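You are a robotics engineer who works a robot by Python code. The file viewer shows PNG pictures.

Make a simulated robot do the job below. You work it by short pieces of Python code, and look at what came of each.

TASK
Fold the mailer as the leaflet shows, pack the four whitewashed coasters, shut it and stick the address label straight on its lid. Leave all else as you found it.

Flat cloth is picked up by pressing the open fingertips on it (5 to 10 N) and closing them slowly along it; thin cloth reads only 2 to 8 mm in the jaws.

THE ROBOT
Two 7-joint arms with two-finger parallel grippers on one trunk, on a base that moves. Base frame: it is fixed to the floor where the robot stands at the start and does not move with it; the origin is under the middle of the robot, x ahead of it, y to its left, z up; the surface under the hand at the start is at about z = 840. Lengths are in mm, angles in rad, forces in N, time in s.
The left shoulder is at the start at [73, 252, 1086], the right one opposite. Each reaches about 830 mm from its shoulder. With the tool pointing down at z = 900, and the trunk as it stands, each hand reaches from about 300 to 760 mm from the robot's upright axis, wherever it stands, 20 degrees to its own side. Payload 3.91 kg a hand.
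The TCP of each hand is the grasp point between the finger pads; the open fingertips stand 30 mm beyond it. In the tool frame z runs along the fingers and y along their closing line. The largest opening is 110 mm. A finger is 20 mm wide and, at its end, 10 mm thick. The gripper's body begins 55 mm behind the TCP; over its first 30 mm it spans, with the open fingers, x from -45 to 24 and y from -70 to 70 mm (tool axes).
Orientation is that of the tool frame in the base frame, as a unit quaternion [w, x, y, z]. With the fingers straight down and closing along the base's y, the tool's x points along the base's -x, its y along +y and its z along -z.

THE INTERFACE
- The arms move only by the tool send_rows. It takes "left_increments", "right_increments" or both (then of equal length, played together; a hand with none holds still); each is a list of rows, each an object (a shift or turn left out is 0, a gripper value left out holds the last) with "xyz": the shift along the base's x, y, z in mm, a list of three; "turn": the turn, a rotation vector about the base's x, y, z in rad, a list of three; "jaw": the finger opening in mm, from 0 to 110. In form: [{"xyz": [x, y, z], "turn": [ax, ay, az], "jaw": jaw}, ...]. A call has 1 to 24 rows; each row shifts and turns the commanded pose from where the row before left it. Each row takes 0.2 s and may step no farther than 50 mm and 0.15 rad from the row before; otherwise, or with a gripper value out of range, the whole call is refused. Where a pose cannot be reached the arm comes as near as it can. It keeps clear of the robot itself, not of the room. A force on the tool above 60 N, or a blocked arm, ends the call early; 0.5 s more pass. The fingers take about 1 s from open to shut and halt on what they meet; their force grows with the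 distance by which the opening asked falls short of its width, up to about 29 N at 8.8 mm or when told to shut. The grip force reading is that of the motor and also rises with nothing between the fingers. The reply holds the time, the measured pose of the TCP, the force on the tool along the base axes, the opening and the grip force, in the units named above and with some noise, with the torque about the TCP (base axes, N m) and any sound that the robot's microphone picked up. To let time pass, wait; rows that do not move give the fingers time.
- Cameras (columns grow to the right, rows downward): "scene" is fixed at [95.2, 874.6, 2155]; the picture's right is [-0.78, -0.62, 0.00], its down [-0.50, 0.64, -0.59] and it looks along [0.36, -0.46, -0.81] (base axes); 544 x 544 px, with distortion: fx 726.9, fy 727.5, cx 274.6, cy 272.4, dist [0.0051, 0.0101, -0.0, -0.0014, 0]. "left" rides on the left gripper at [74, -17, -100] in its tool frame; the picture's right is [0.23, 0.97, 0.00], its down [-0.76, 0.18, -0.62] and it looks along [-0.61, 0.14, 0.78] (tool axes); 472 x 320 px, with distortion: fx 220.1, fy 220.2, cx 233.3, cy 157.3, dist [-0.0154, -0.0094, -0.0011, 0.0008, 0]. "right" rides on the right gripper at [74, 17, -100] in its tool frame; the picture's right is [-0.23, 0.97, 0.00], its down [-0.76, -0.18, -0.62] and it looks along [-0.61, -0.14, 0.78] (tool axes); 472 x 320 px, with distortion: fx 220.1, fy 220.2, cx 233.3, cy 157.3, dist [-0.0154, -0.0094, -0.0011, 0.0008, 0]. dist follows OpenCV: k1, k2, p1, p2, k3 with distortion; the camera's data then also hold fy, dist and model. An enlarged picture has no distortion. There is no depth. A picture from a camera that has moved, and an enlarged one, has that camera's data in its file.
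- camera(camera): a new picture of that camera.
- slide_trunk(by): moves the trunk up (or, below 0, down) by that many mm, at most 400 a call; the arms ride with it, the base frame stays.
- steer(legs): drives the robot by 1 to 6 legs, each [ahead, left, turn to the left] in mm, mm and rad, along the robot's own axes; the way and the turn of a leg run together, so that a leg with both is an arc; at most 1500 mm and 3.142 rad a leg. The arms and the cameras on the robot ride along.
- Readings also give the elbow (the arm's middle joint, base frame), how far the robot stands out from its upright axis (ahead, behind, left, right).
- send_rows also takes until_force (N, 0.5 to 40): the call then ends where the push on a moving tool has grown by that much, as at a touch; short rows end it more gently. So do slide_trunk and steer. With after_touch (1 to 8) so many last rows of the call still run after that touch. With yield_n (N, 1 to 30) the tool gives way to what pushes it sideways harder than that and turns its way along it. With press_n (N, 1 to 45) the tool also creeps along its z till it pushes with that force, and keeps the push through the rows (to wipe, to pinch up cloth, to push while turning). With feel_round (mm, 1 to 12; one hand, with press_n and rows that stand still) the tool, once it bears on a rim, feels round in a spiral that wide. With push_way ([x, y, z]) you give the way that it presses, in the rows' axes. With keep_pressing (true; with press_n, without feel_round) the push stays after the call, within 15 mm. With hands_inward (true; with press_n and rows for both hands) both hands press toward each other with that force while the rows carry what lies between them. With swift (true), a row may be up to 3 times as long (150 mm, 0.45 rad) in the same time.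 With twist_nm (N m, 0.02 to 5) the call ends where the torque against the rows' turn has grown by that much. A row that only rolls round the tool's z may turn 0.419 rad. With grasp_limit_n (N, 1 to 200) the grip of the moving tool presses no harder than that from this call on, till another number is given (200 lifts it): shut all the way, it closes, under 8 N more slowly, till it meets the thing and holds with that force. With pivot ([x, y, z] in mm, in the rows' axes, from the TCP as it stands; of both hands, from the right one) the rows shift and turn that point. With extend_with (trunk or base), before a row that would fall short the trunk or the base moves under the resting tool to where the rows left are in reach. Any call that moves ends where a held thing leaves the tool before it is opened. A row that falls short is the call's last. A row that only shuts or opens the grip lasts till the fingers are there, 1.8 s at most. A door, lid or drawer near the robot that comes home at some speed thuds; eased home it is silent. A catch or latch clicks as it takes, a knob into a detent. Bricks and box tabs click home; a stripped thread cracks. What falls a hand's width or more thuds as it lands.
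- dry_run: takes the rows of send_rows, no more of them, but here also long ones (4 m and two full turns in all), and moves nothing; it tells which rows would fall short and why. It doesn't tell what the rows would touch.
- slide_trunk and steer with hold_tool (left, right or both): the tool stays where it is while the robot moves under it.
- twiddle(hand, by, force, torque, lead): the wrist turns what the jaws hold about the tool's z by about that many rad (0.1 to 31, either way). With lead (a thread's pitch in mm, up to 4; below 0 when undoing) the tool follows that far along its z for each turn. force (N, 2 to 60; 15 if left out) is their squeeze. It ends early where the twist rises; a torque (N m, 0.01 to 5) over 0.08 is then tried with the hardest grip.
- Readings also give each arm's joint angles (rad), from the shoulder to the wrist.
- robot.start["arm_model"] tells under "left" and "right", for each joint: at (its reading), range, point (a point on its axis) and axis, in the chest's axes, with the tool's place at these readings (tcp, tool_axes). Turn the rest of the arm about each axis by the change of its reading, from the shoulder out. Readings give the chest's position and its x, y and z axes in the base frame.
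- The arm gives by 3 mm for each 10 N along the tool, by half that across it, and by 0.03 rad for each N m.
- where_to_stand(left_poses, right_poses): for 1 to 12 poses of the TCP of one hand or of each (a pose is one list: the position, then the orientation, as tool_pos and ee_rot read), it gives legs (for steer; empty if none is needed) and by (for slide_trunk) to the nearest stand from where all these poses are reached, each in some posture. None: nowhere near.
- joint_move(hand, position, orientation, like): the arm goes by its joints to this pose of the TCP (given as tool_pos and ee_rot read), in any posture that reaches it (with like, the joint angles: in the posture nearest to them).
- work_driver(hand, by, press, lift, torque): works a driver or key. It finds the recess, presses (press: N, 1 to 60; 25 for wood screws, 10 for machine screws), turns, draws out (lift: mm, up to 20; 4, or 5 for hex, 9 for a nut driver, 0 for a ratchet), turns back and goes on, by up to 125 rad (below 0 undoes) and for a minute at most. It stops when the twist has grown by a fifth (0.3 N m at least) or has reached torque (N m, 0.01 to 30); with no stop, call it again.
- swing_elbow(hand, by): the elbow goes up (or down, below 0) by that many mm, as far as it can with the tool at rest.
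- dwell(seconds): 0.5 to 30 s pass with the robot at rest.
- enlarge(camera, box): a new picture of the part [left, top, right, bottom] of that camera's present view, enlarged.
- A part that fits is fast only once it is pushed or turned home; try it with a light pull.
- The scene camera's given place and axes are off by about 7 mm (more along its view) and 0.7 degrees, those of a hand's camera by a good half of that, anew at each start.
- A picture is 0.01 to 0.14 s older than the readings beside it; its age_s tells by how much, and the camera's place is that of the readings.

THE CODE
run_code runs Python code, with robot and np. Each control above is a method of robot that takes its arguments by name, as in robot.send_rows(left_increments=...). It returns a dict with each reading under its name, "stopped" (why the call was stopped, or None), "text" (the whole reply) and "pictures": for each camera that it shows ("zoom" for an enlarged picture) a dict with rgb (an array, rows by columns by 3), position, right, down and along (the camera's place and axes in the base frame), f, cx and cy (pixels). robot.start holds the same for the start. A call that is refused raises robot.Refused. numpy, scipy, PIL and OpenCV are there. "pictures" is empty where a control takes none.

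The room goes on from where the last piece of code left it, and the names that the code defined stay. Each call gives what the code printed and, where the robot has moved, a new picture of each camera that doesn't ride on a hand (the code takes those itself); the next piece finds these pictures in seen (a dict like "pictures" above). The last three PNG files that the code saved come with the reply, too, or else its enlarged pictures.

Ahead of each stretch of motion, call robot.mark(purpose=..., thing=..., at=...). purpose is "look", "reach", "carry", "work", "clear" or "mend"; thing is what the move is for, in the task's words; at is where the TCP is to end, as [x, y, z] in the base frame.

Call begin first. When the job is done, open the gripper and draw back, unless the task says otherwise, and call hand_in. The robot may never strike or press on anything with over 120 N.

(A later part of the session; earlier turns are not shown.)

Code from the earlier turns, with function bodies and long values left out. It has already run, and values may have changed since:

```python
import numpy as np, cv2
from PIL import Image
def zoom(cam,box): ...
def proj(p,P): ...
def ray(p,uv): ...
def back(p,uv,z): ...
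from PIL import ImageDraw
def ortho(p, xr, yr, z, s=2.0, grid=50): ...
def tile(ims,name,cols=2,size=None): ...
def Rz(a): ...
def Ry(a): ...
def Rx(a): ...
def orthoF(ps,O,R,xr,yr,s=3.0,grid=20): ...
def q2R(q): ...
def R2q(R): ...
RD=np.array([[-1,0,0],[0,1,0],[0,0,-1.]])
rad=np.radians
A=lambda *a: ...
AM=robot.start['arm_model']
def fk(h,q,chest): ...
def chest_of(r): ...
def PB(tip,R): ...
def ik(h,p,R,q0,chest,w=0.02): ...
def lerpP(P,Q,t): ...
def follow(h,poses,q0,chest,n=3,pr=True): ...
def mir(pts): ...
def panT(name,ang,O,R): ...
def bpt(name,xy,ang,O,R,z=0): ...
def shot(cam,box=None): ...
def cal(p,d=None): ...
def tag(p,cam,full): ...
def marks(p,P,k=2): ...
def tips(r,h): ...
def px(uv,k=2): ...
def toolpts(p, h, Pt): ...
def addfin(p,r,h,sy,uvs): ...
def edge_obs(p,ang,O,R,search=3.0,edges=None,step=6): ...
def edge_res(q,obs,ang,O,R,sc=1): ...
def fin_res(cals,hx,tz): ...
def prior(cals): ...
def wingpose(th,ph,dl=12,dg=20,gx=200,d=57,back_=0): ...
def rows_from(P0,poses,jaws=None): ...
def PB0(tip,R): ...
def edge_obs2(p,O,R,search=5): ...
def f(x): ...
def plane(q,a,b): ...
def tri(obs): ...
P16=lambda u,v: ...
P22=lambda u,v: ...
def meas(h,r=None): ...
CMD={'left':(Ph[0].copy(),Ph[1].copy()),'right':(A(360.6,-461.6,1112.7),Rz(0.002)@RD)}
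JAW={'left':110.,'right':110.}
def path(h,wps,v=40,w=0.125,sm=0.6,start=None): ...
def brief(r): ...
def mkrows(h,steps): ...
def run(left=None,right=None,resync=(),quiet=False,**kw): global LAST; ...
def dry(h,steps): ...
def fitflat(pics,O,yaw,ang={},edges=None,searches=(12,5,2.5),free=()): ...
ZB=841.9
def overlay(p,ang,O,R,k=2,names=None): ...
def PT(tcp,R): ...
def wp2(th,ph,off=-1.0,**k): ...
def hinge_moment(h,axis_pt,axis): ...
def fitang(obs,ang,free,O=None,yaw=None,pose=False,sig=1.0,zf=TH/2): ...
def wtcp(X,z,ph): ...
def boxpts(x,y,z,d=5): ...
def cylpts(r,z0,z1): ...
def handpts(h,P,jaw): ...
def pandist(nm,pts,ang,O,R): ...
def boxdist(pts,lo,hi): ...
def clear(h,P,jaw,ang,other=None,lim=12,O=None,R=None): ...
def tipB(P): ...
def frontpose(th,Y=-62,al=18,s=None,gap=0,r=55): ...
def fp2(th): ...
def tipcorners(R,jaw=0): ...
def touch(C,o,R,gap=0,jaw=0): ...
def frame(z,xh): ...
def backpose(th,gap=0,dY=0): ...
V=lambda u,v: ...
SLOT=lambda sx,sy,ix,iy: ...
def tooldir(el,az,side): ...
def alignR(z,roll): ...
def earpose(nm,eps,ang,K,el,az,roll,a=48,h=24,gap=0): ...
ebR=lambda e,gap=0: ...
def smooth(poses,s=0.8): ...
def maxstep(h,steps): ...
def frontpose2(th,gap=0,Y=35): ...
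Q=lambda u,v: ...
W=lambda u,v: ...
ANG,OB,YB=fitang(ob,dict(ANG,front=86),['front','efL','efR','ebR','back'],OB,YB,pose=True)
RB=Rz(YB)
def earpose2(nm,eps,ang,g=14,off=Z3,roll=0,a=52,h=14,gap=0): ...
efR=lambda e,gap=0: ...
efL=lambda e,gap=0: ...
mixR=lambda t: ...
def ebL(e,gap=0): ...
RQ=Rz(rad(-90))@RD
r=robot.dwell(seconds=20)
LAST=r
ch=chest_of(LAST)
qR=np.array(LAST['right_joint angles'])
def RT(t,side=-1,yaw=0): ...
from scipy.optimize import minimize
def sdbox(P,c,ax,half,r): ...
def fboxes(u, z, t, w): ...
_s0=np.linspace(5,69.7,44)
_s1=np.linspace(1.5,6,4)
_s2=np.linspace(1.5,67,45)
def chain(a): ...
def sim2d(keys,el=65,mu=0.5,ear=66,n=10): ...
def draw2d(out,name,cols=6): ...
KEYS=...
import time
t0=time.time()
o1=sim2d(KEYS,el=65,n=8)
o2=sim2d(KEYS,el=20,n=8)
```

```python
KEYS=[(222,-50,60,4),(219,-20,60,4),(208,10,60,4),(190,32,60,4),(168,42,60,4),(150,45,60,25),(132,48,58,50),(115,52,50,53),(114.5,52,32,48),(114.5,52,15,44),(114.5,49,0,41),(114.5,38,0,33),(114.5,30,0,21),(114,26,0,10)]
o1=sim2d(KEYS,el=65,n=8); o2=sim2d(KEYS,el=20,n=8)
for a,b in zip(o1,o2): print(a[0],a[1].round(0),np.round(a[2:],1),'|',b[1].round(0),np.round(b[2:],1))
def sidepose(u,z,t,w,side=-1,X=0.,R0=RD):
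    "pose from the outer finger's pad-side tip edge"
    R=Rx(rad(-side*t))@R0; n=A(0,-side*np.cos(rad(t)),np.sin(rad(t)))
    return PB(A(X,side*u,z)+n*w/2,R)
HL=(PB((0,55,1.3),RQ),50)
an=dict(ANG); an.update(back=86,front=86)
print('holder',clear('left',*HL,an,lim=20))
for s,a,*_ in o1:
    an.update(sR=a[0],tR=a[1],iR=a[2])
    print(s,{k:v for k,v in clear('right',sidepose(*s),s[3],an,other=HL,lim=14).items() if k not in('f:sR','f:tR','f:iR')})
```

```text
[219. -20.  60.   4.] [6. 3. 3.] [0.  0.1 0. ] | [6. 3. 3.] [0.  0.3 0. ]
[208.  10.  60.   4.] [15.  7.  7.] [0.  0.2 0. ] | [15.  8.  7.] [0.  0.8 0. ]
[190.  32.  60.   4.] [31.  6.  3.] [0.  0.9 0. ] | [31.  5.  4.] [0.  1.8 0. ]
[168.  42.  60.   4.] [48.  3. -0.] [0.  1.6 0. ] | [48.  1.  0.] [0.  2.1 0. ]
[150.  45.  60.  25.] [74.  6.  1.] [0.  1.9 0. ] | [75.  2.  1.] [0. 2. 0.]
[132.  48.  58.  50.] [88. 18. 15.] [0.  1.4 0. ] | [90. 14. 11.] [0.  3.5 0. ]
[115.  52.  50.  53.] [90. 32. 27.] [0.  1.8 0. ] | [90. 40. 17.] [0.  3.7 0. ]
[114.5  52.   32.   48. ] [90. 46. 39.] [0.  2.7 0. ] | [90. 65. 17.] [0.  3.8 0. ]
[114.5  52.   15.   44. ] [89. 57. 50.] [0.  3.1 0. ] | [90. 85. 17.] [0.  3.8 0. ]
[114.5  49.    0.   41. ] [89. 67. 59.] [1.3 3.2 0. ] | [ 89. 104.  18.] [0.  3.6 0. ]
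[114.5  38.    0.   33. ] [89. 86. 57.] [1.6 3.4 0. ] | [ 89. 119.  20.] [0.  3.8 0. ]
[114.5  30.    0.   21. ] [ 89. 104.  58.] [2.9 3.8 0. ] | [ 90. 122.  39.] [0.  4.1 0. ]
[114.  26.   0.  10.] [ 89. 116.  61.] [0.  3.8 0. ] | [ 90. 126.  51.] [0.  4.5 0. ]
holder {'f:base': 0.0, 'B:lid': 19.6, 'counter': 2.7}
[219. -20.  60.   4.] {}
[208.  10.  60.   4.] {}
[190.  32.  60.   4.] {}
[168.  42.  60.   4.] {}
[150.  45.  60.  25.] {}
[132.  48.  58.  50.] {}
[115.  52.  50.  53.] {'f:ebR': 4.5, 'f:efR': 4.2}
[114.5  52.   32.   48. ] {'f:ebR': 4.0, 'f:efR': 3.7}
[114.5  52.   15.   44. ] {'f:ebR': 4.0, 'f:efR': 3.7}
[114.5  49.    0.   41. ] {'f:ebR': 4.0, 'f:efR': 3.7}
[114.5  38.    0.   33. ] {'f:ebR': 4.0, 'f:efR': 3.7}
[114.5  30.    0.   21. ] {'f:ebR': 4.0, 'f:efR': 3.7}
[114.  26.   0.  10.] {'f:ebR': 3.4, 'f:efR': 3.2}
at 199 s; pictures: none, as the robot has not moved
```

```python
def qjaw(h,steps):
    "give the jaws only steps of 3.2 mm or more"
    j=JAW[h]; out=[]; js=[s[1] for s in steps]
    for i,(P,w) in enumerate(steps):
        # value at which this run of changes comes to rest
        k=i
        while k+1<len(js) and abs(js[k+1]-js[k])>0.02 and (js[k+1]-js[k])*(w-j)>=0: k+=1
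        e=js[k]
        if abs(w-j)>=3.2: j=float(e) if abs(e-w)<3.2 else float(w)
        out.append((P,round(j,2)))
    return out
def chk(h,steps,an,other=None,lim=8,skip=()):
    for i,(P,j) in enumerate(steps):
        o=None if other is None else other[min(i,len(other)-1)]
        c={k:v for k,v in clear(h,P,j,an,other=o,lim=lim).items() if k not in skip}
        if c: print(h[0],i,tipB(P),round(j),c)
CMD['right']=(A(462.3,-461.0,864.5),CMD['right'][1])
sl=path('left',[(PB((1,110,62),RQ),1.4,4),(PB((1,109,80),RQ),1.4,14),(PB((0,62,80),RQ),40,25),(PB((0,55,55),RQ),50,25),(PB((0,55,6),RQ),50,18)],sm=0.5)
sr=path('right',[(PB((4,-60,20),RD),40,18),(PB((2,-64,96),RD),30,32),(sidepose(190,92,22,10),10,38),(sidepose(285,20,52,4),4,36),(sidepose(278,-42,60,4),4,30),(sidepose(222,-50,60,4),4,24)],sm=0.6)
sl=qjaw('left',sl); sr=qjaw('right',sr)
an=dict(ANG); an.update(back=85,front=85)
chk('left',sl,an,sr); chk('right',sr,an,sl)
print(maxstep('left',sl),maxstep('right',sr),[round(s[1]) for s in sl],[round(s[1]) for s in sr])
dry('right',sr); dry('left',sl)
```

```text
l 0 [  1. 110.  47.] 1 {'f:ebL': -0.8, 'f:efL': 0.4}
l 1 [  1. 110.  50.] 1 {'f:ebL': -0.8, 'f:efL': 0.4}
l 2 [  1. 110.  54.] 1 {'f:ebL': -0.8, 'f:efL': 0.4}
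l 3 [  1. 110.  58.] 1 {'f:ebL': -0.5, 'f:efL': 0.9}
l 4 [  1. 110.  64.] 1 {'f:ebL': 4.4, 'f:efL': 5.4}
l 12 [-0. 55.  6.] 50 {'f:base': 4.7, 'counter': 7.4}
r 0 [  4. -60.  -0.] 40 {'f:base': -0.9, 'counter': 1.0}
r 17 [  -0. -221.  -48.] 4 {'f:iR': 7.3}
(np.float64(22.0), np.float64(0.0), 13) (np.float64(37.1), np.float64(0.123), 18) [1, 1, 1, 1, 1, 1, 14, 32, 45, 50, 50, 50, 50] [40, 40, 40, 33, 29, 23, 18, 12, 12, 8, 8, 8, 4, 4, 4, 4, 4, 4]
right 18 rows: every row is in reach
left 13 rows: every row is in reach
at 199 s; pictures: scene
```

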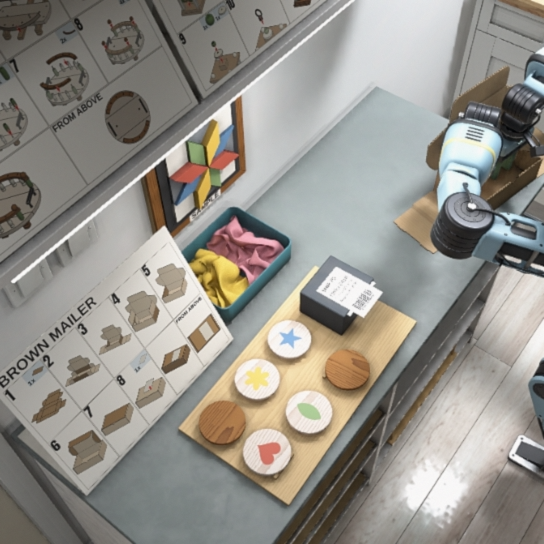

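```python
robot.mark(purpose='reach',thing='mailer: right side panel (left hand goes to hold the base)',at=list(sr[-1][0][0].round(0)))
r=run(left=sl,right=sr+[sr[-1]]*2,resync=('right',))
if not r['stopped']:
    robot.mark(purpose='work',thing='mailer: hold the base down',at=list(PB((0,55,1),RQ)[0].round(0)))
    r=run(left=[(PB((0,55,1),RQ),50)]*4,press_n=20,keep_pressing=True)
print(tipB(meas('left')),tipB(meas('right')))
pl=shot('left'); pr_=shot('right')
an=dict(ANG); an.update(back=85,front=85)
tile([overlay(pl,an,OB,RB),overlay(pr_,an,OB,RB)],'c7.png',cols=1)
```

```text
t 207.0 stopped None
l pos [ 481.8 -348.3  876.3] dcmd [ 1.6 -0.8 -1.6] drot 0.004 F [-0.6, 0.1, 0.1] M [0.0, 0.03, -0.01] jaw 49.8 grip 0.1
r pos [ 422.2 -643.9  809.9] dcmd [-0.2 -0.   1.3] drot 0.005 F [0.1, 0.2, 1.2] M [0.03, 0.01, -0.05] jaw 4.9 grip 0.1
left joints allow a turn about the tool's z of: [2.618, -3.316]
right joints allow a turn about the tool's z of: [5.934, -0.349]
t 207.9 stopped None
l pos [ 481.1 -348.5  872.4] dcmd [ 0.9 -1.  -0.5] drot 0.003 F [-0.1, 3.3, 20.0] M [0.11, 0.21, -0.04] jaw 50.2 grip 0.0
r pos [ 421.8 -642.8  809.7] dcmd [-0.4  1.1 -0.2] drot 0.005 F [0.4, -0.1, 0.5] M [0.02, -0.01, 0.04] jaw 4.9 grip 0.0
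left joints allow a turn about the tool's z of: [2.618, -3.316]
[ 1. 54.  1.] [  -1. -220.  -47.]
at 208 s; pictures: scene, c7.png
```

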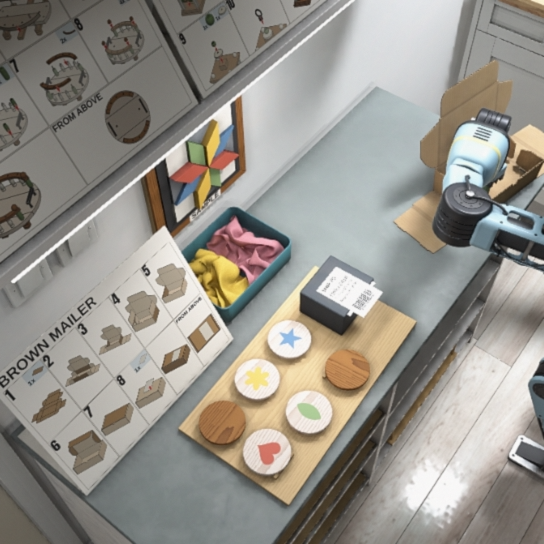

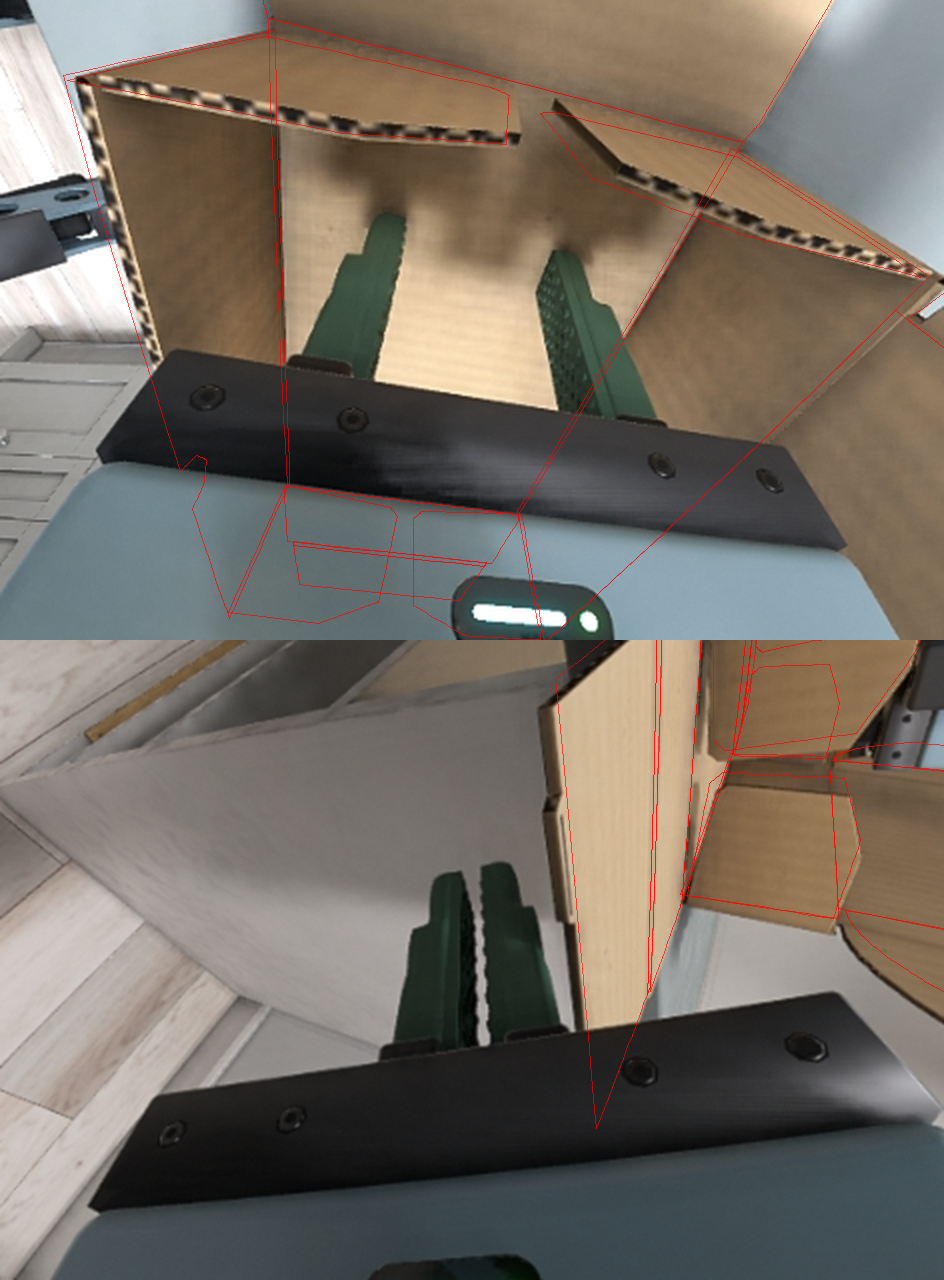

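```python
obs=[(pl,'front',(-136.3,109.5),px((82,80)),0),(pl,'efL',(-118.5,173.8),px((520,140)),0),(pl,'ebL',(118.5,173.8),px((620,175)),0),(pl,'ebL',(134.5,109.5),px((935,280)),0),
(pr_,'ebR',(134.5,-109.5),px((835,292)),-1.25),(pr_,'ebR',(118.5,-173.8),px((848,157)),-1.25),(pr_,'ebR',(131.8,-149),px((861,210)),-1.25),(pr_,'ebR',(71,-109.5),px((689,262)),-1.25),(pr_,'efR',(-118.5,-173.8),px((850,110)),-1.25),(pr_,'efR',(-131.8,-149),px((915,35)),-1.25)]
an,O_,y_=fitang(obs,dict(ANG),['front','back','efL','ebL','ebR','efR'],pose=True)
zz=shot('right',[300,0,472,170]); tile([overlay(zz,an,O_,Rz(y_),k=2)],'c8.png',cols=1)
```

```text
{'front': 86.6, 'back': 83.3, 'efL': 87.8, 'ebL': 88.4, 'ebR': 89.0, 'efR': 84.0} [ 471.6 -402.5  841.9] yaw -10.86 res [ 0.   0.8  0.7  0.2 -0.8 -0.4  0.5 -0.6 -2.2 -1.  -0.  -1.4  0.1  1.9 -1.7  0.6 -0.2  0.9 -0.7 -2.1]
at 208 s; pictures: c8.png
```

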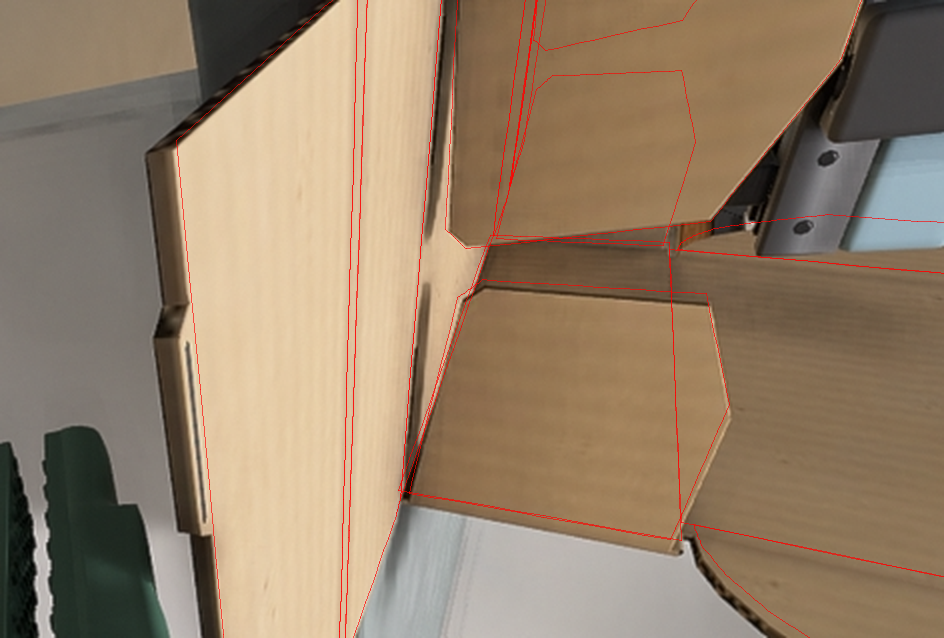

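```python
OB=A(471.0,-402.1,ZB); YB=rad(-10.9); RB=Rz(YB); ANG.update(front=86.6,back=83.3,efL=88,ebL=88.4,ebR=89,efR=84)
def keysteps(keys,side=-1,X=0.,ds=14,dt=6,R0=RD,sm=True):
    K=np.array(keys,float); D=np.diff(K,axis=0)
    n=np.maximum(np.maximum(np.hypot(D[:,0],D[:,1])/ds,np.abs(D[:,2])/dt),np.abs(D[:,3])/12); s=np.r_[0,np.cumsum(n)]
    N=int(np.ceil(s[-1])); S=np.array([np.interp(np.linspace(0,s[-1],N+1),s,K[:,k]) for k in range(4)]).T
    return [(sidepose(*k,side=side,X=X,R0=R0),float(k[3])) for k in S[1:]]
K1=[(222,-50,60,4),(219,-20,60,4),(208,10,60,4),(190,32,60,4),(168,42,60,4),(150,45,60,25),(132,48,58,50),(116,52,50,52),(115,52,32,48),(114.5,52,15,44)]
st=qjaw('right',keysteps(K1))
print(maxstep('right',st),[round(s[1]) for s in st]); dry('right',st)
robot.mark(purpose='work',thing='mailer: fold the right side wall up and roll its inner panel over the ears',at=list(st[-1][0][0].round(0)))
r=run(right=st,until_force=9)
print(tipB(meas('right')))
pl=shot('left'); pr_=shot('right')
an=dict(ANG); an.update(sR=90,tR=57,iR=50,efR=90)
tile([overlay(pl,an,OB,RB),overlay(pr_,an,OB,RB)],'c9.png',cols=1)
```

```text
(np.float64(15.4), np.float64(0.1), 20) [4, 4, 4, 4, 4, 4, 4, 4, 9, 21, 32, 44, 52, 52, 52, 52, 48, 48, 48, 44]
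right 20 rows: every row is in reach
t 217.6 stopped None
l pos [ 481.1 -348.7  872.4] dcmd [ 0.9 -1.2 -0.5] drot 0.003 F [0.6, 2.4, 18.2] M [0.11, 0.22, -0.02] jaw 50.2 grip 0.1
r pos [ 451.2 -500.3  929.9] dcmd [-0.7  1.   1.3] drot 0.001 F [-2.4, -3.9, 3.8] M [-0.01, 0.02, 0.01] jaw 44.2 grip 0.4
right joints allow a turn about the tool's z of: [4.538, -1.396]
[ -1. -92.  59.]
at 218 s; pictures: scene, c9.png
```

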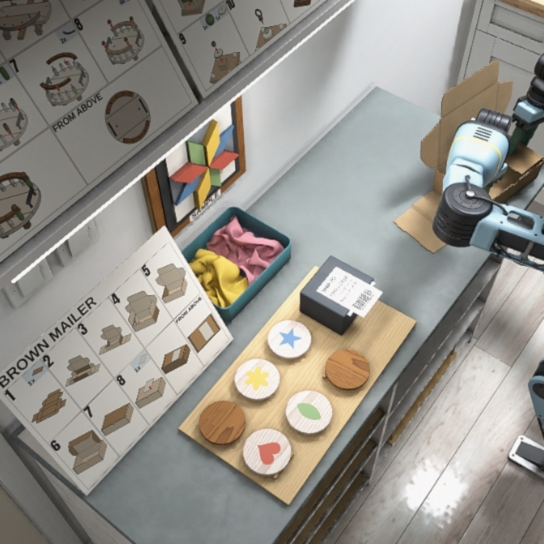

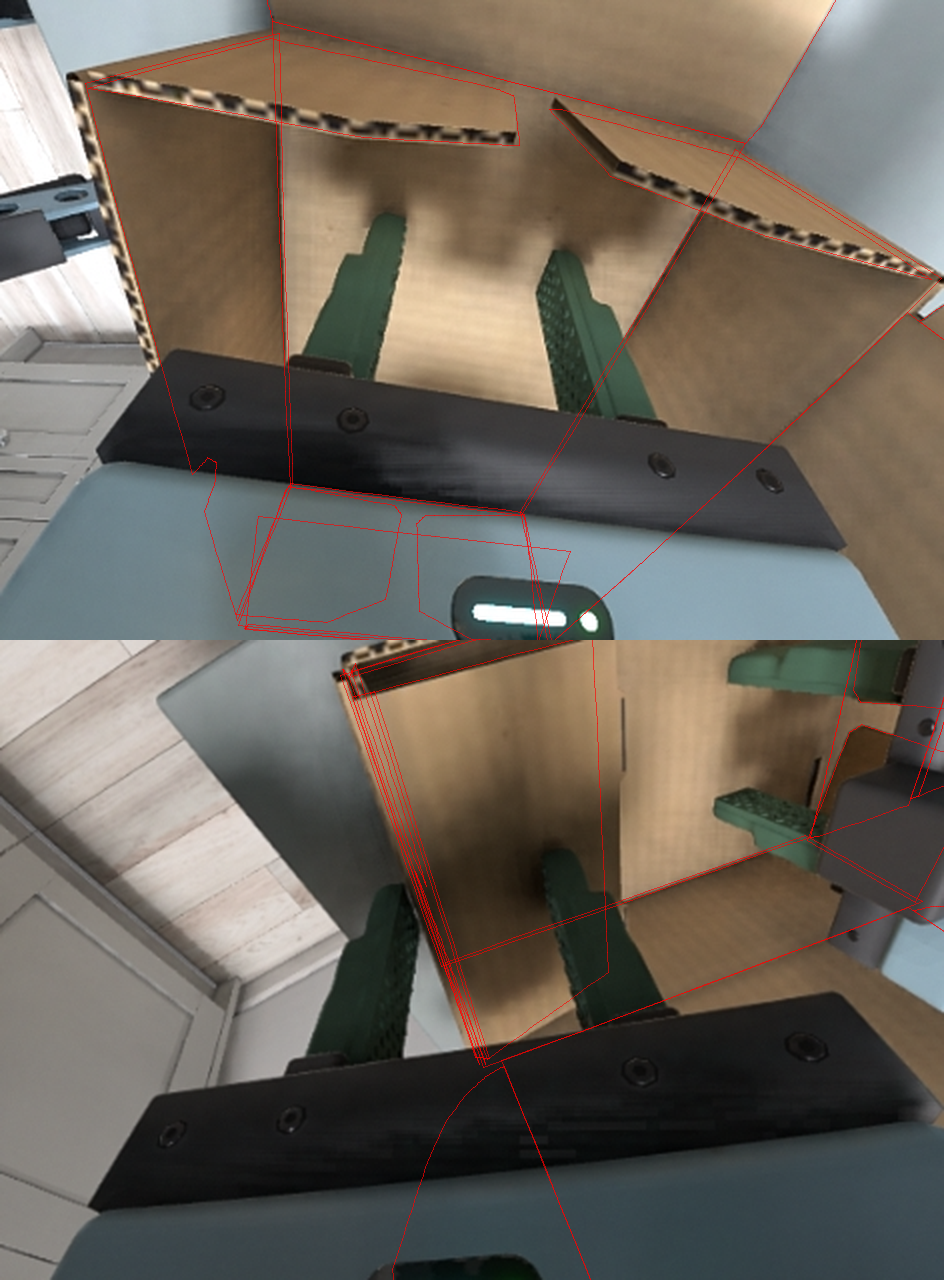

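```python
an=dict(ANG); an.update(sR=90,tR=55,iR=45,efR=90)
z1=shot('right',[140,0,260,80]); z2=shot('right',[150,90,330,220])
tile([overlay(z1,an,OB,RB,k=1.6,names=['sR','tR','iR','front']),Image.fromarray(z1['rgb']).resize((755,503),Image.LANCZOS),overlay(z2,an,OB,RB,k=1.6,names=['sR','tR','iR','back']),Image.fromarray(z2['rgb']).resize((755,545),Image.LANCZOS)],'c10.png',cols=2)
```

```text
at 218 s; pictures: c10.png
```

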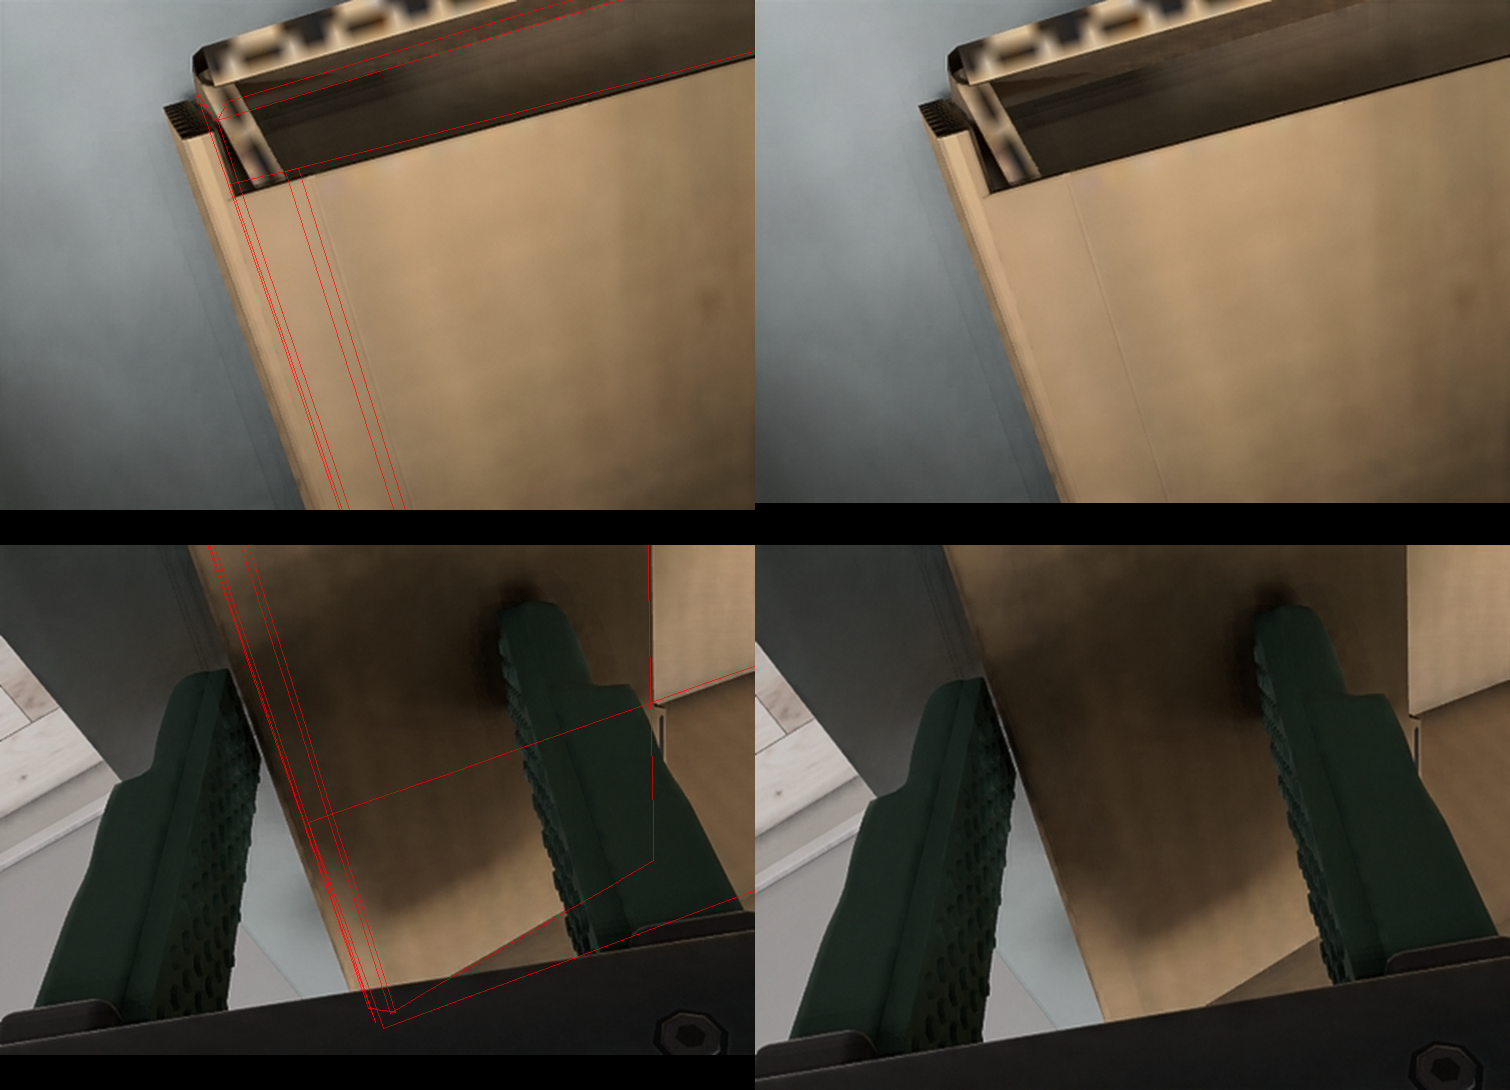

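```python
K2=[(114.5,52,15,44),(115,49,0,41),(115,38,0,33),(115,30,0,22)]
st=qjaw('right',keysteps(K2,ds=3.5,dt=5))
print(maxstep('right',st),[round(s[1]) for s in st])
robot.mark(purpose='work',thing='mailer: fold the right inner wall down over the ears',at=list(st[-1][0][0].round(0)))
r=run(right=st+[st[-1]],until_force=10)
print(tipB(meas('right')), r['text'][:200])
pl=shot('left'); pr_=shot('right')
an=dict(ANG); an.update(sR=89,tR=100,iR=62,efR=90,front=85)
tile([overlay(pl,an,OB,RB),overlay(pr_,an,OB,RB)],'c11.png',cols=1)
```

```text
(np.float64(4.0), np.float64(0.082), 9) [44, 44, 44, 39, 39, 34, 31, 27, 22]
t 219.8 stopped stopped in row 8 (right hand): the force on the tool changed by as much as was asked; the commanded pose now lies on the row's line, as far along as the tool got
l pos [ 481.1 -348.7  872.4] dcmd [ 0.9 -1.2 -0.5] drot 0.004 F [0.5, 2.5, 20.7] M [0.08, 0.25, 0.02] jaw 49.7 grip 0.3
r pos [ 453.1 -501.   908. ] dcmd [1.8 3.2 6.1] drot 0.009 F [-0.6, -4.7, -0.4] M [0.02, -0.03, 0.02] jaw 27.8 grip 5.0
right joints allow a turn about the tool's z of: [4.538, -1.396]
stopped in row 8 (right hand): the force on the tool changed by as much as was asked; the commanded pose now lies on the row's line, as far along as the tool got
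[   1. -101.   36.] t: 219.8
left_tool_pos: [481.1, -348.7, 872.4]
left_ee_rot: [0.001, 0.772, 0.636, 0.002]
left_contact_force: [0.5, 2.5, 20.7]
left_still pressing with: 20
left_moment: [0.08, 0.25, 0.02]
left_gripper_
at 220 s; pictures: scene, c11.png
```

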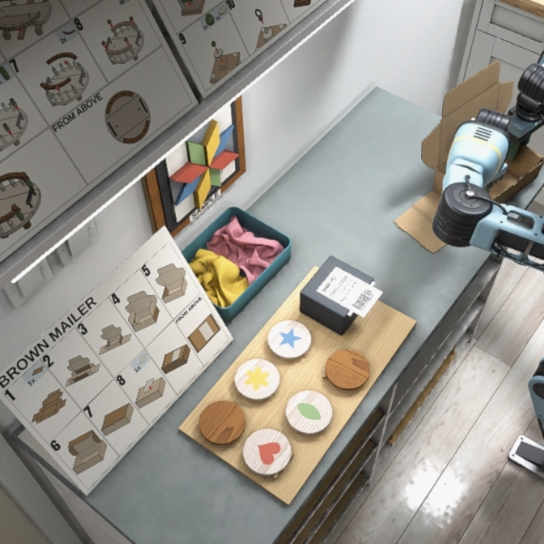

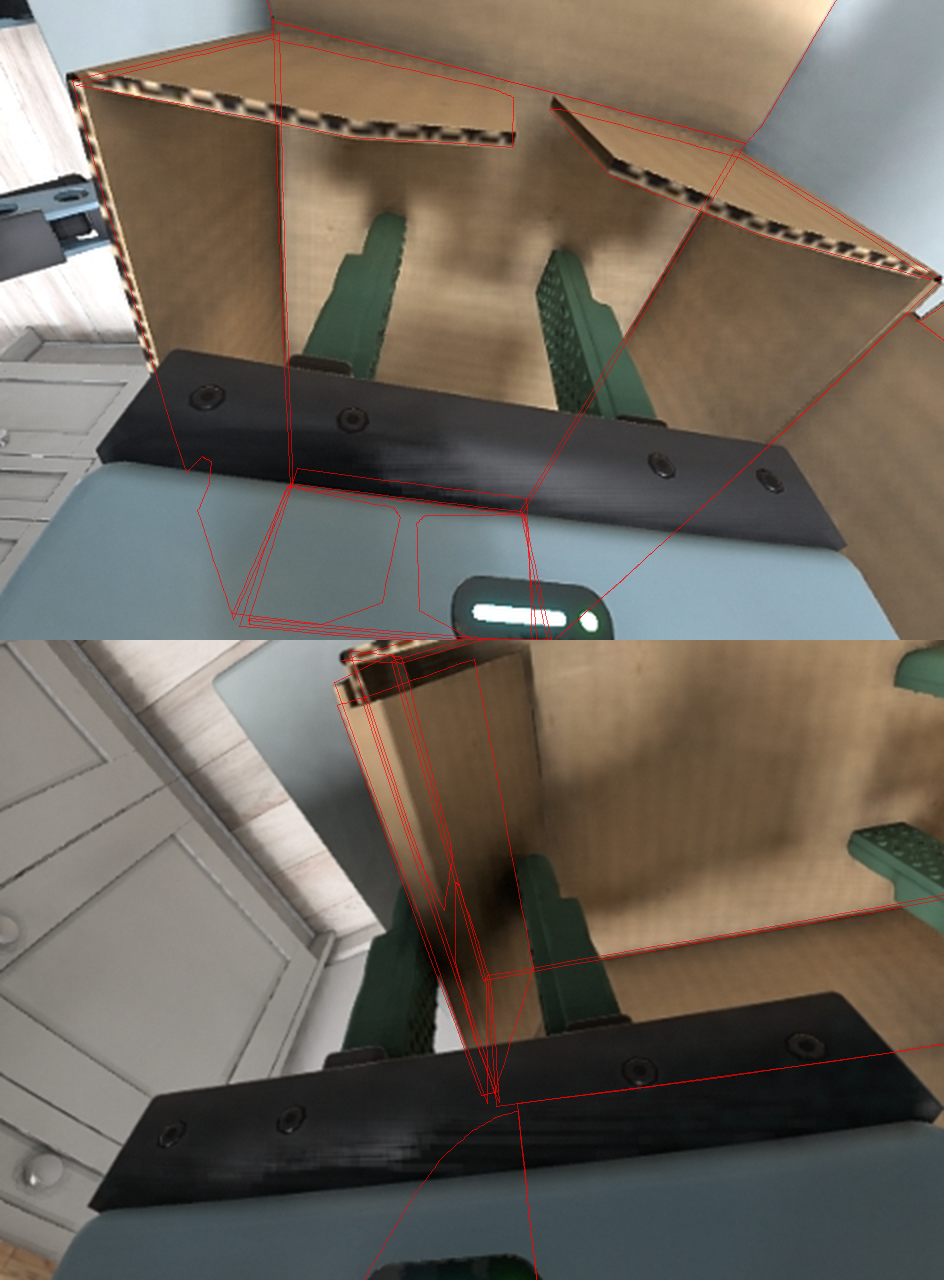

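```python
obs=[(pr_,'iR',(-62.7,-254.8),px((528,657-640)),-1.25),(pr_,'iR',(-66,-187.7),px((378,700-640)),-1.25),(pr_,'sR',(-69.8,-181.7),px((334,684-640)),-1.25)]
an2,_,_=fitang(obs,an,['sR','tR','iR'])
z1=shot('right',[160,0,290,90]); z2=shot('right',[180,70,330,220])
tile([overlay(z1,an2,OB,RB,k=1.6,names=['sR','tR','iR','front','base']),Image.fromarray(z1['rgb']).resize((755,523),Image.LANCZOS),overlay(z2,an2,OB,RB,k=1.4,names=['sR','tR','iR','back']),Image.fromarray(z2['rgb']).resize((660,660),Image.LANCZOS)],'c12.png',cols=2)
```

```text
{'sR': 90.9, 'tR': 64.4, 'iR': 85.4} [ 471.6 -402.2  841.9] yaw -10.82 res [-0.4 -1.9 -0.   0.2  0.1  0.6]
at 220 s; pictures: c12.png
```

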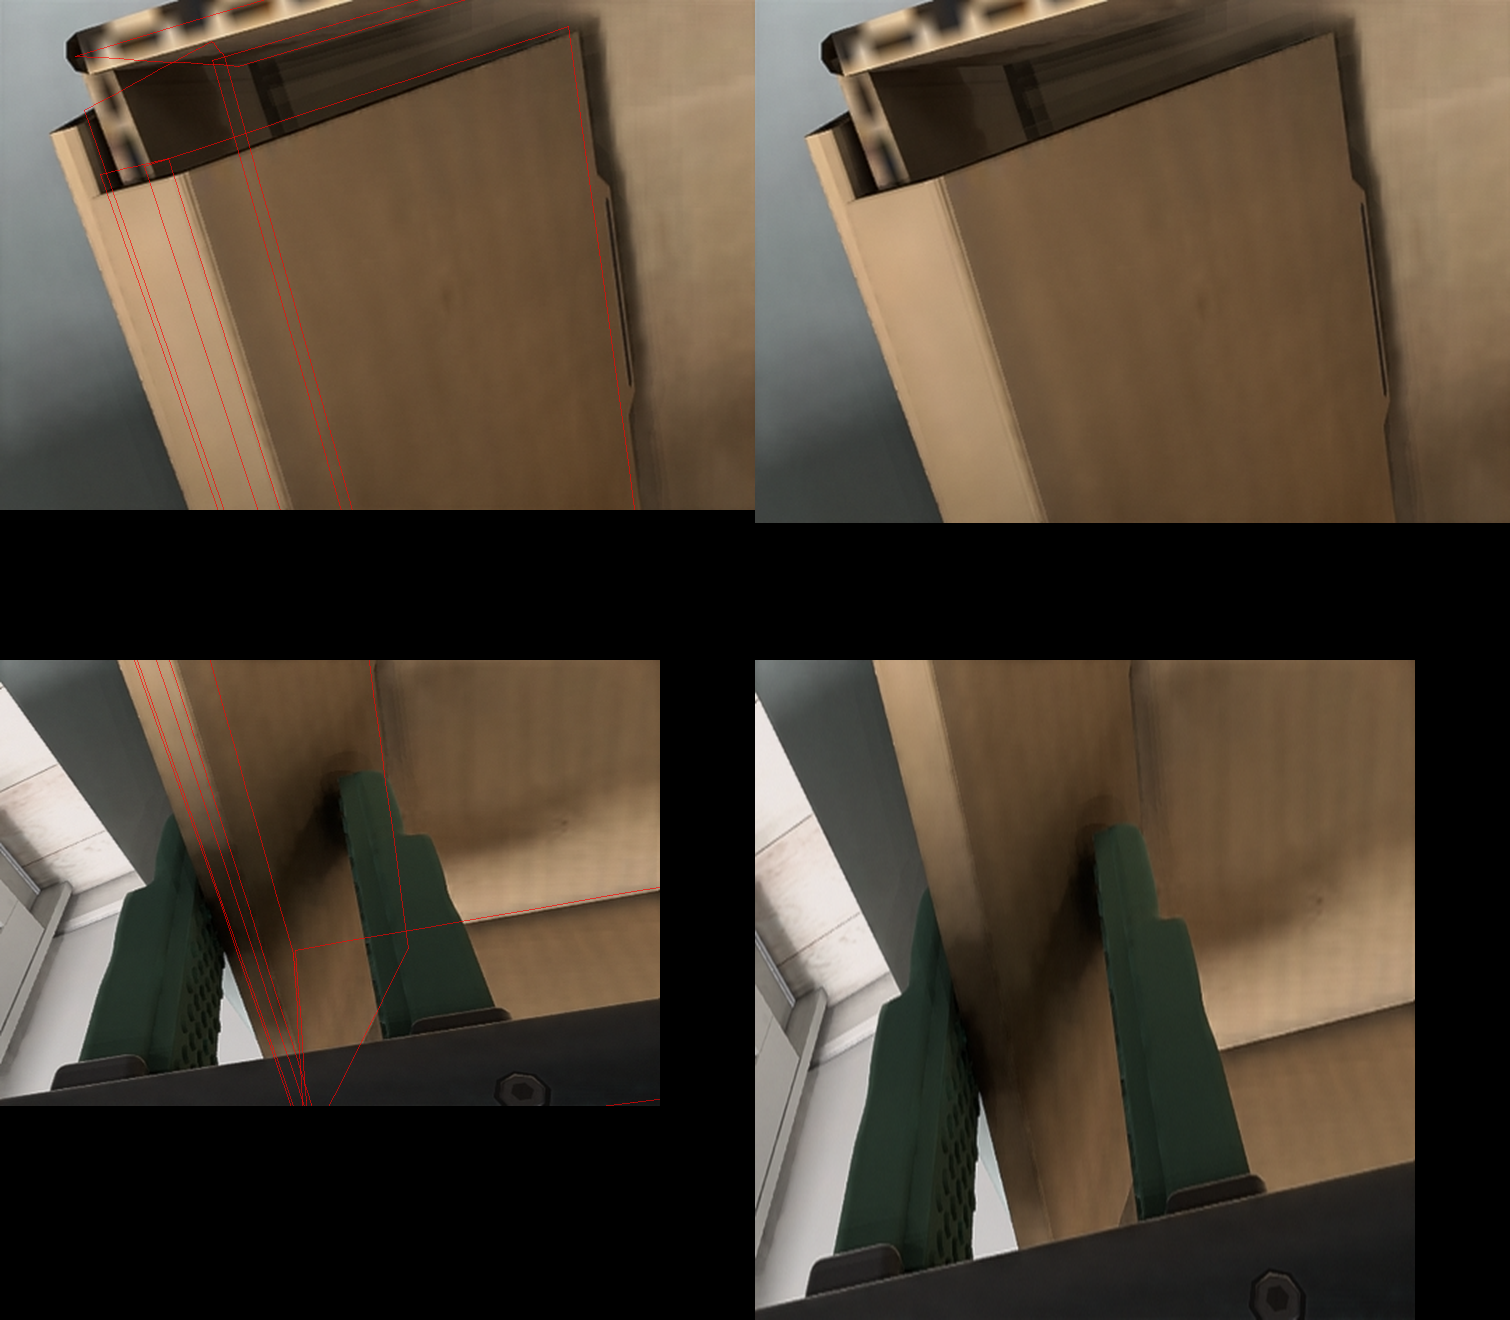

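```python
CMD['right']=PB((0,-100.3,35),RD); JAW['right']=27
st=[(PB((0,-u,z),RD),j) for u,z,j in ((102.6,35,21),(105,34.5,16),(107.4,34,11),(109.4,34,6),(109.8,34,0))]
st=[s for s in st for _ in (0,)]+[st[-1]]*3
robot.mark(purpose='work',thing='mailer: pinch the right inner wall against the ears so its tabs drop in',at=list(st[-1][0][0].round(0)))
r=run(right=st)
print(r['text'])
pl=shot('left'); pr_=shot('right')
an=dict(ANG); an.update(sR=90,tR=90,iR=90,efR=90,front=85)
z1=shot('right',[160,0,290,90])
tile([overlay(pr_,an,OB,RB),Image.fromarray(z1['rgb']).resize((944,654),Image.LANCZOS)],'c13.png',cols=1)
```

```text
t 221.8 stopped None
l pos [ 481.3 -347.6  872. ] dcmd [ 1.1 -0.1 -0.9] drot 0.006 F [-0.1, 2.8, 18.9] M [0.13, 0.25, -0.03] jaw 49.6 grip 0.0
r pos [ 450.8 -509.3  909.9] dcmd [0.6 0.6 4. ] drot 0.004 F [-0.3, -3.0, 1.9] M [0.03, -0.09, 0.01] jaw 8.6 grip 22.5
right joints allow a turn about the tool's z of: [4.538, -1.396]
t: 221.8
left_tool_pos: [481.3, -347.6, 872.0]
left_ee_rot: [0.0, 0.773, 0.634, 0.002]
left_contact_force: [-0.1, 2.8, 18.9]
left_mean force: [-0.24, 3.56, 19.17]
left_still pressing with: 20
left_moment: [0.13, 0.25, -0.03]
left_gripper_width: 49.6
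left_finger_force: 0.0
left_joint angles: [2.19, 0.361, -1.71, 1.754, 1.618, -1.449, -0.386]
left_elbow: [396.7, -51.4, 1095.5]
right_tool_pos: [450.8, -509.3, 909.9]
right_ee_rot: [0.0, 0.095, 0.995, -0.002]
right_contact_force: [-0.3, -3.0, 1.9]
right_mean force: [-0.9, -3.46, 1.86]
right_moment: [0.03, -0.09, 0.01]
right_gripper_width: 8.6
right_finger_force: 22.5
right_joint angles: [1.991, 0.567, -1.367, 1.979, -1.611, 1.744, -1.546]
right_elbow: [372.2, -801.8, 1048.2]
right joints allow a turn about the tool's z of: [4.538, -1.396]
trunk travel left (down, up): [-342.0, 172.0]
robot x, y, heading: [-3.1, -399.7, 0.007]
stands out: [540.0, 309.0, 403.0, 473.0]
chest position: [56.7, -398.4, 1090.0]
chest axes: [[0.8559, 0.0041, -0.5171], [-0.0047, 1.0, 0.0001], [0.5171, 0.0023, 0.8559]]
at 222 s; pictures: scene, c13.png
```

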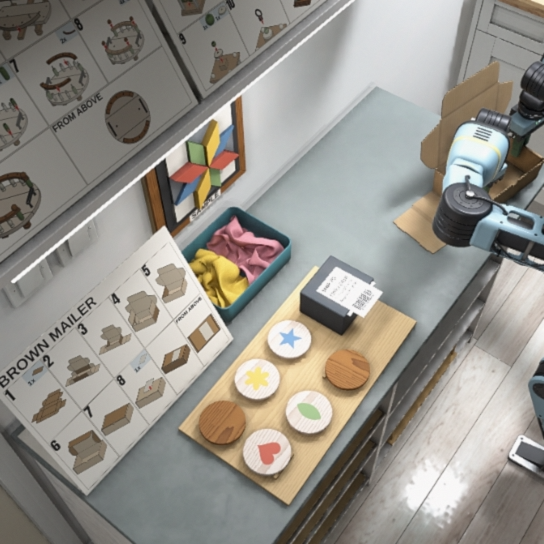

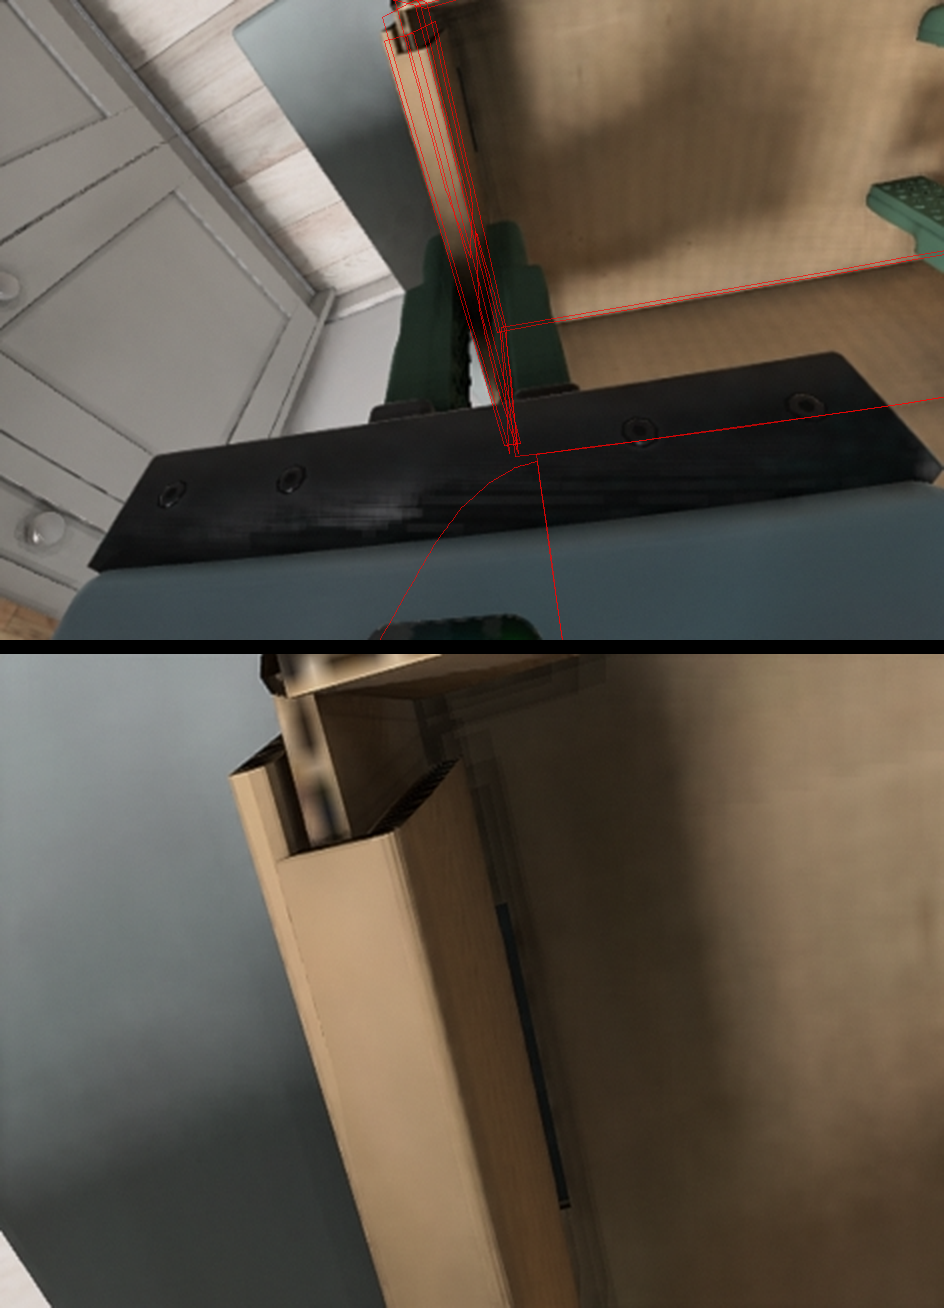

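```python
CMD['right']=PB((0,-109.8,37),RD)
st=[(PB((0,-109.8,z),RD),0) for z in (34,31,28,25,22)]
robot.mark(purpose='work',thing='mailer: press the right inner wall down until its tabs click',at=list(st[-1][0][0].round(0)))
r=run(right=st+[st[-1]]*3)
print([l for l in r['text'].split('\n') if 'sound' in l.lower() or 'click' in l.lower() or 'mean' in l], list(r.keys()))
print(tipB(meas('right')))
pl=shot('left'); pr_=shot('right')
z1=shot('right',[160,0,290,90])
tile([overlay(pr_,an,OB,RB),Image.fromarray(z1['rgb']).resize((944,654),Image.LANCZOS)],'c14.png',cols=1)
```

```text
t 223.5 stopped None
l pos [ 481.3 -347.5  872. ] dcmd [ 1.1 -0.  -0.9] drot 0.006 F [2.9, 2.8, 20.0] M [0.09, 0.3, -0.06] jaw 49.6 grip 0.1
r pos [ 450.3 -508.9  907.5] dcmd [ 0.1  1.  13.6] drot 0.009 F [-0.7, -6.1, 27.6] M [-0.19, 0.0, -0.01] jaw 8.9 grip 22.7
right joints allow a turn about the tool's z of: [4.538, -1.396]
['left_mean force: [3.01, 2.85, 20.14]', 'right_mean force: [-0.57, -6.14, 28.08]'] ['stopped', 'text', 't', 'left_tool_pos', 'left_ee_rot', 'left_contact_force', 'left_mean force', 'left_still pressing with', 'left_moment', 'left_gripper_width', 'left_finger_force', 'left_joint angles', 'left_elbow', 'right_tool_pos', 'right_ee_rot', 'right_contact_force', 'right_mean force', 'right_moment', 'right_gripper_width', 'right_finger_force', 'right_joint angles', 'right_elbow', "right joints allow a turn about the tool's z of", 'trunk travel left (down, up)', 'robot x, y, heading', 'stands out', 'chest position', 'chest axes', 'pictures']
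[   0. -109.   36.]
at 224 s; pictures: scene, c14.png
```

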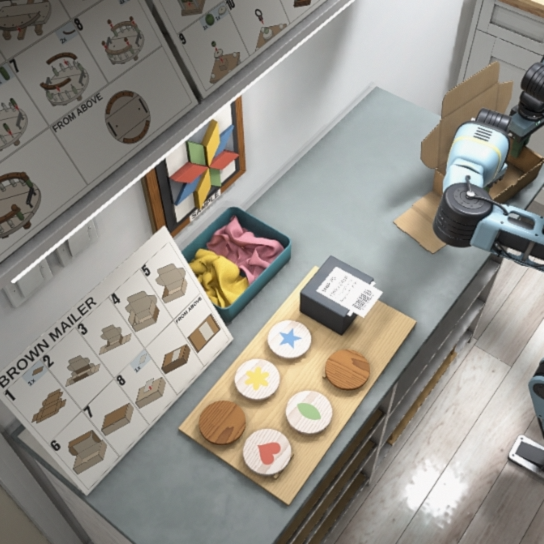

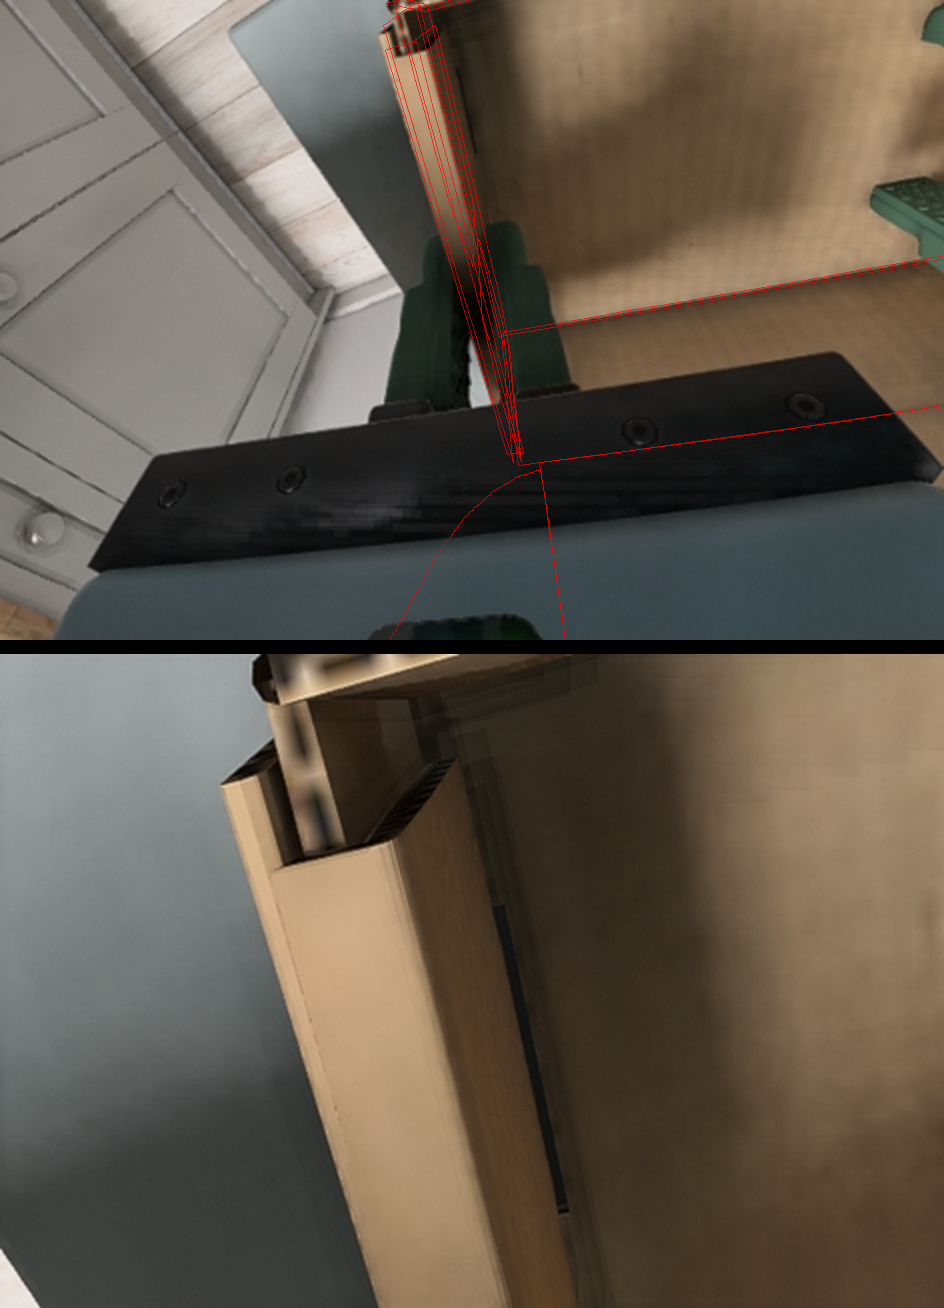

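```python
ps=shot('scene'); print(proj(cal(ps),OB+(RB@A(-60,-105,0))),proj(cal(ps),OB+(RB@A(60,-105,70))))
zs=shot('scene',[474,100,544,190])
tile([overlay(zs,an,OB,RB,k=1.6,names=['sR','tR','iR','front','base']),Image.fromarray(zs['rgb']).resize((int(zs['rgb'].shape[1]*1.6),int(zs['rgb'].shape[0]*1.6)),Image.LANCZOS)],'c15.png',cols=2)
z2=shot('right',[215,150,295,230]); z3=shot('right',[190,0,250,60])
tile([z2['rgb'],z3['rgb']],'c16.png',cols=2,size=1.6)
```

```text
[[531.6055 177.3391]] [[499.934  130.3933]]
at 224 s; pictures: c15.png, c16.png
```

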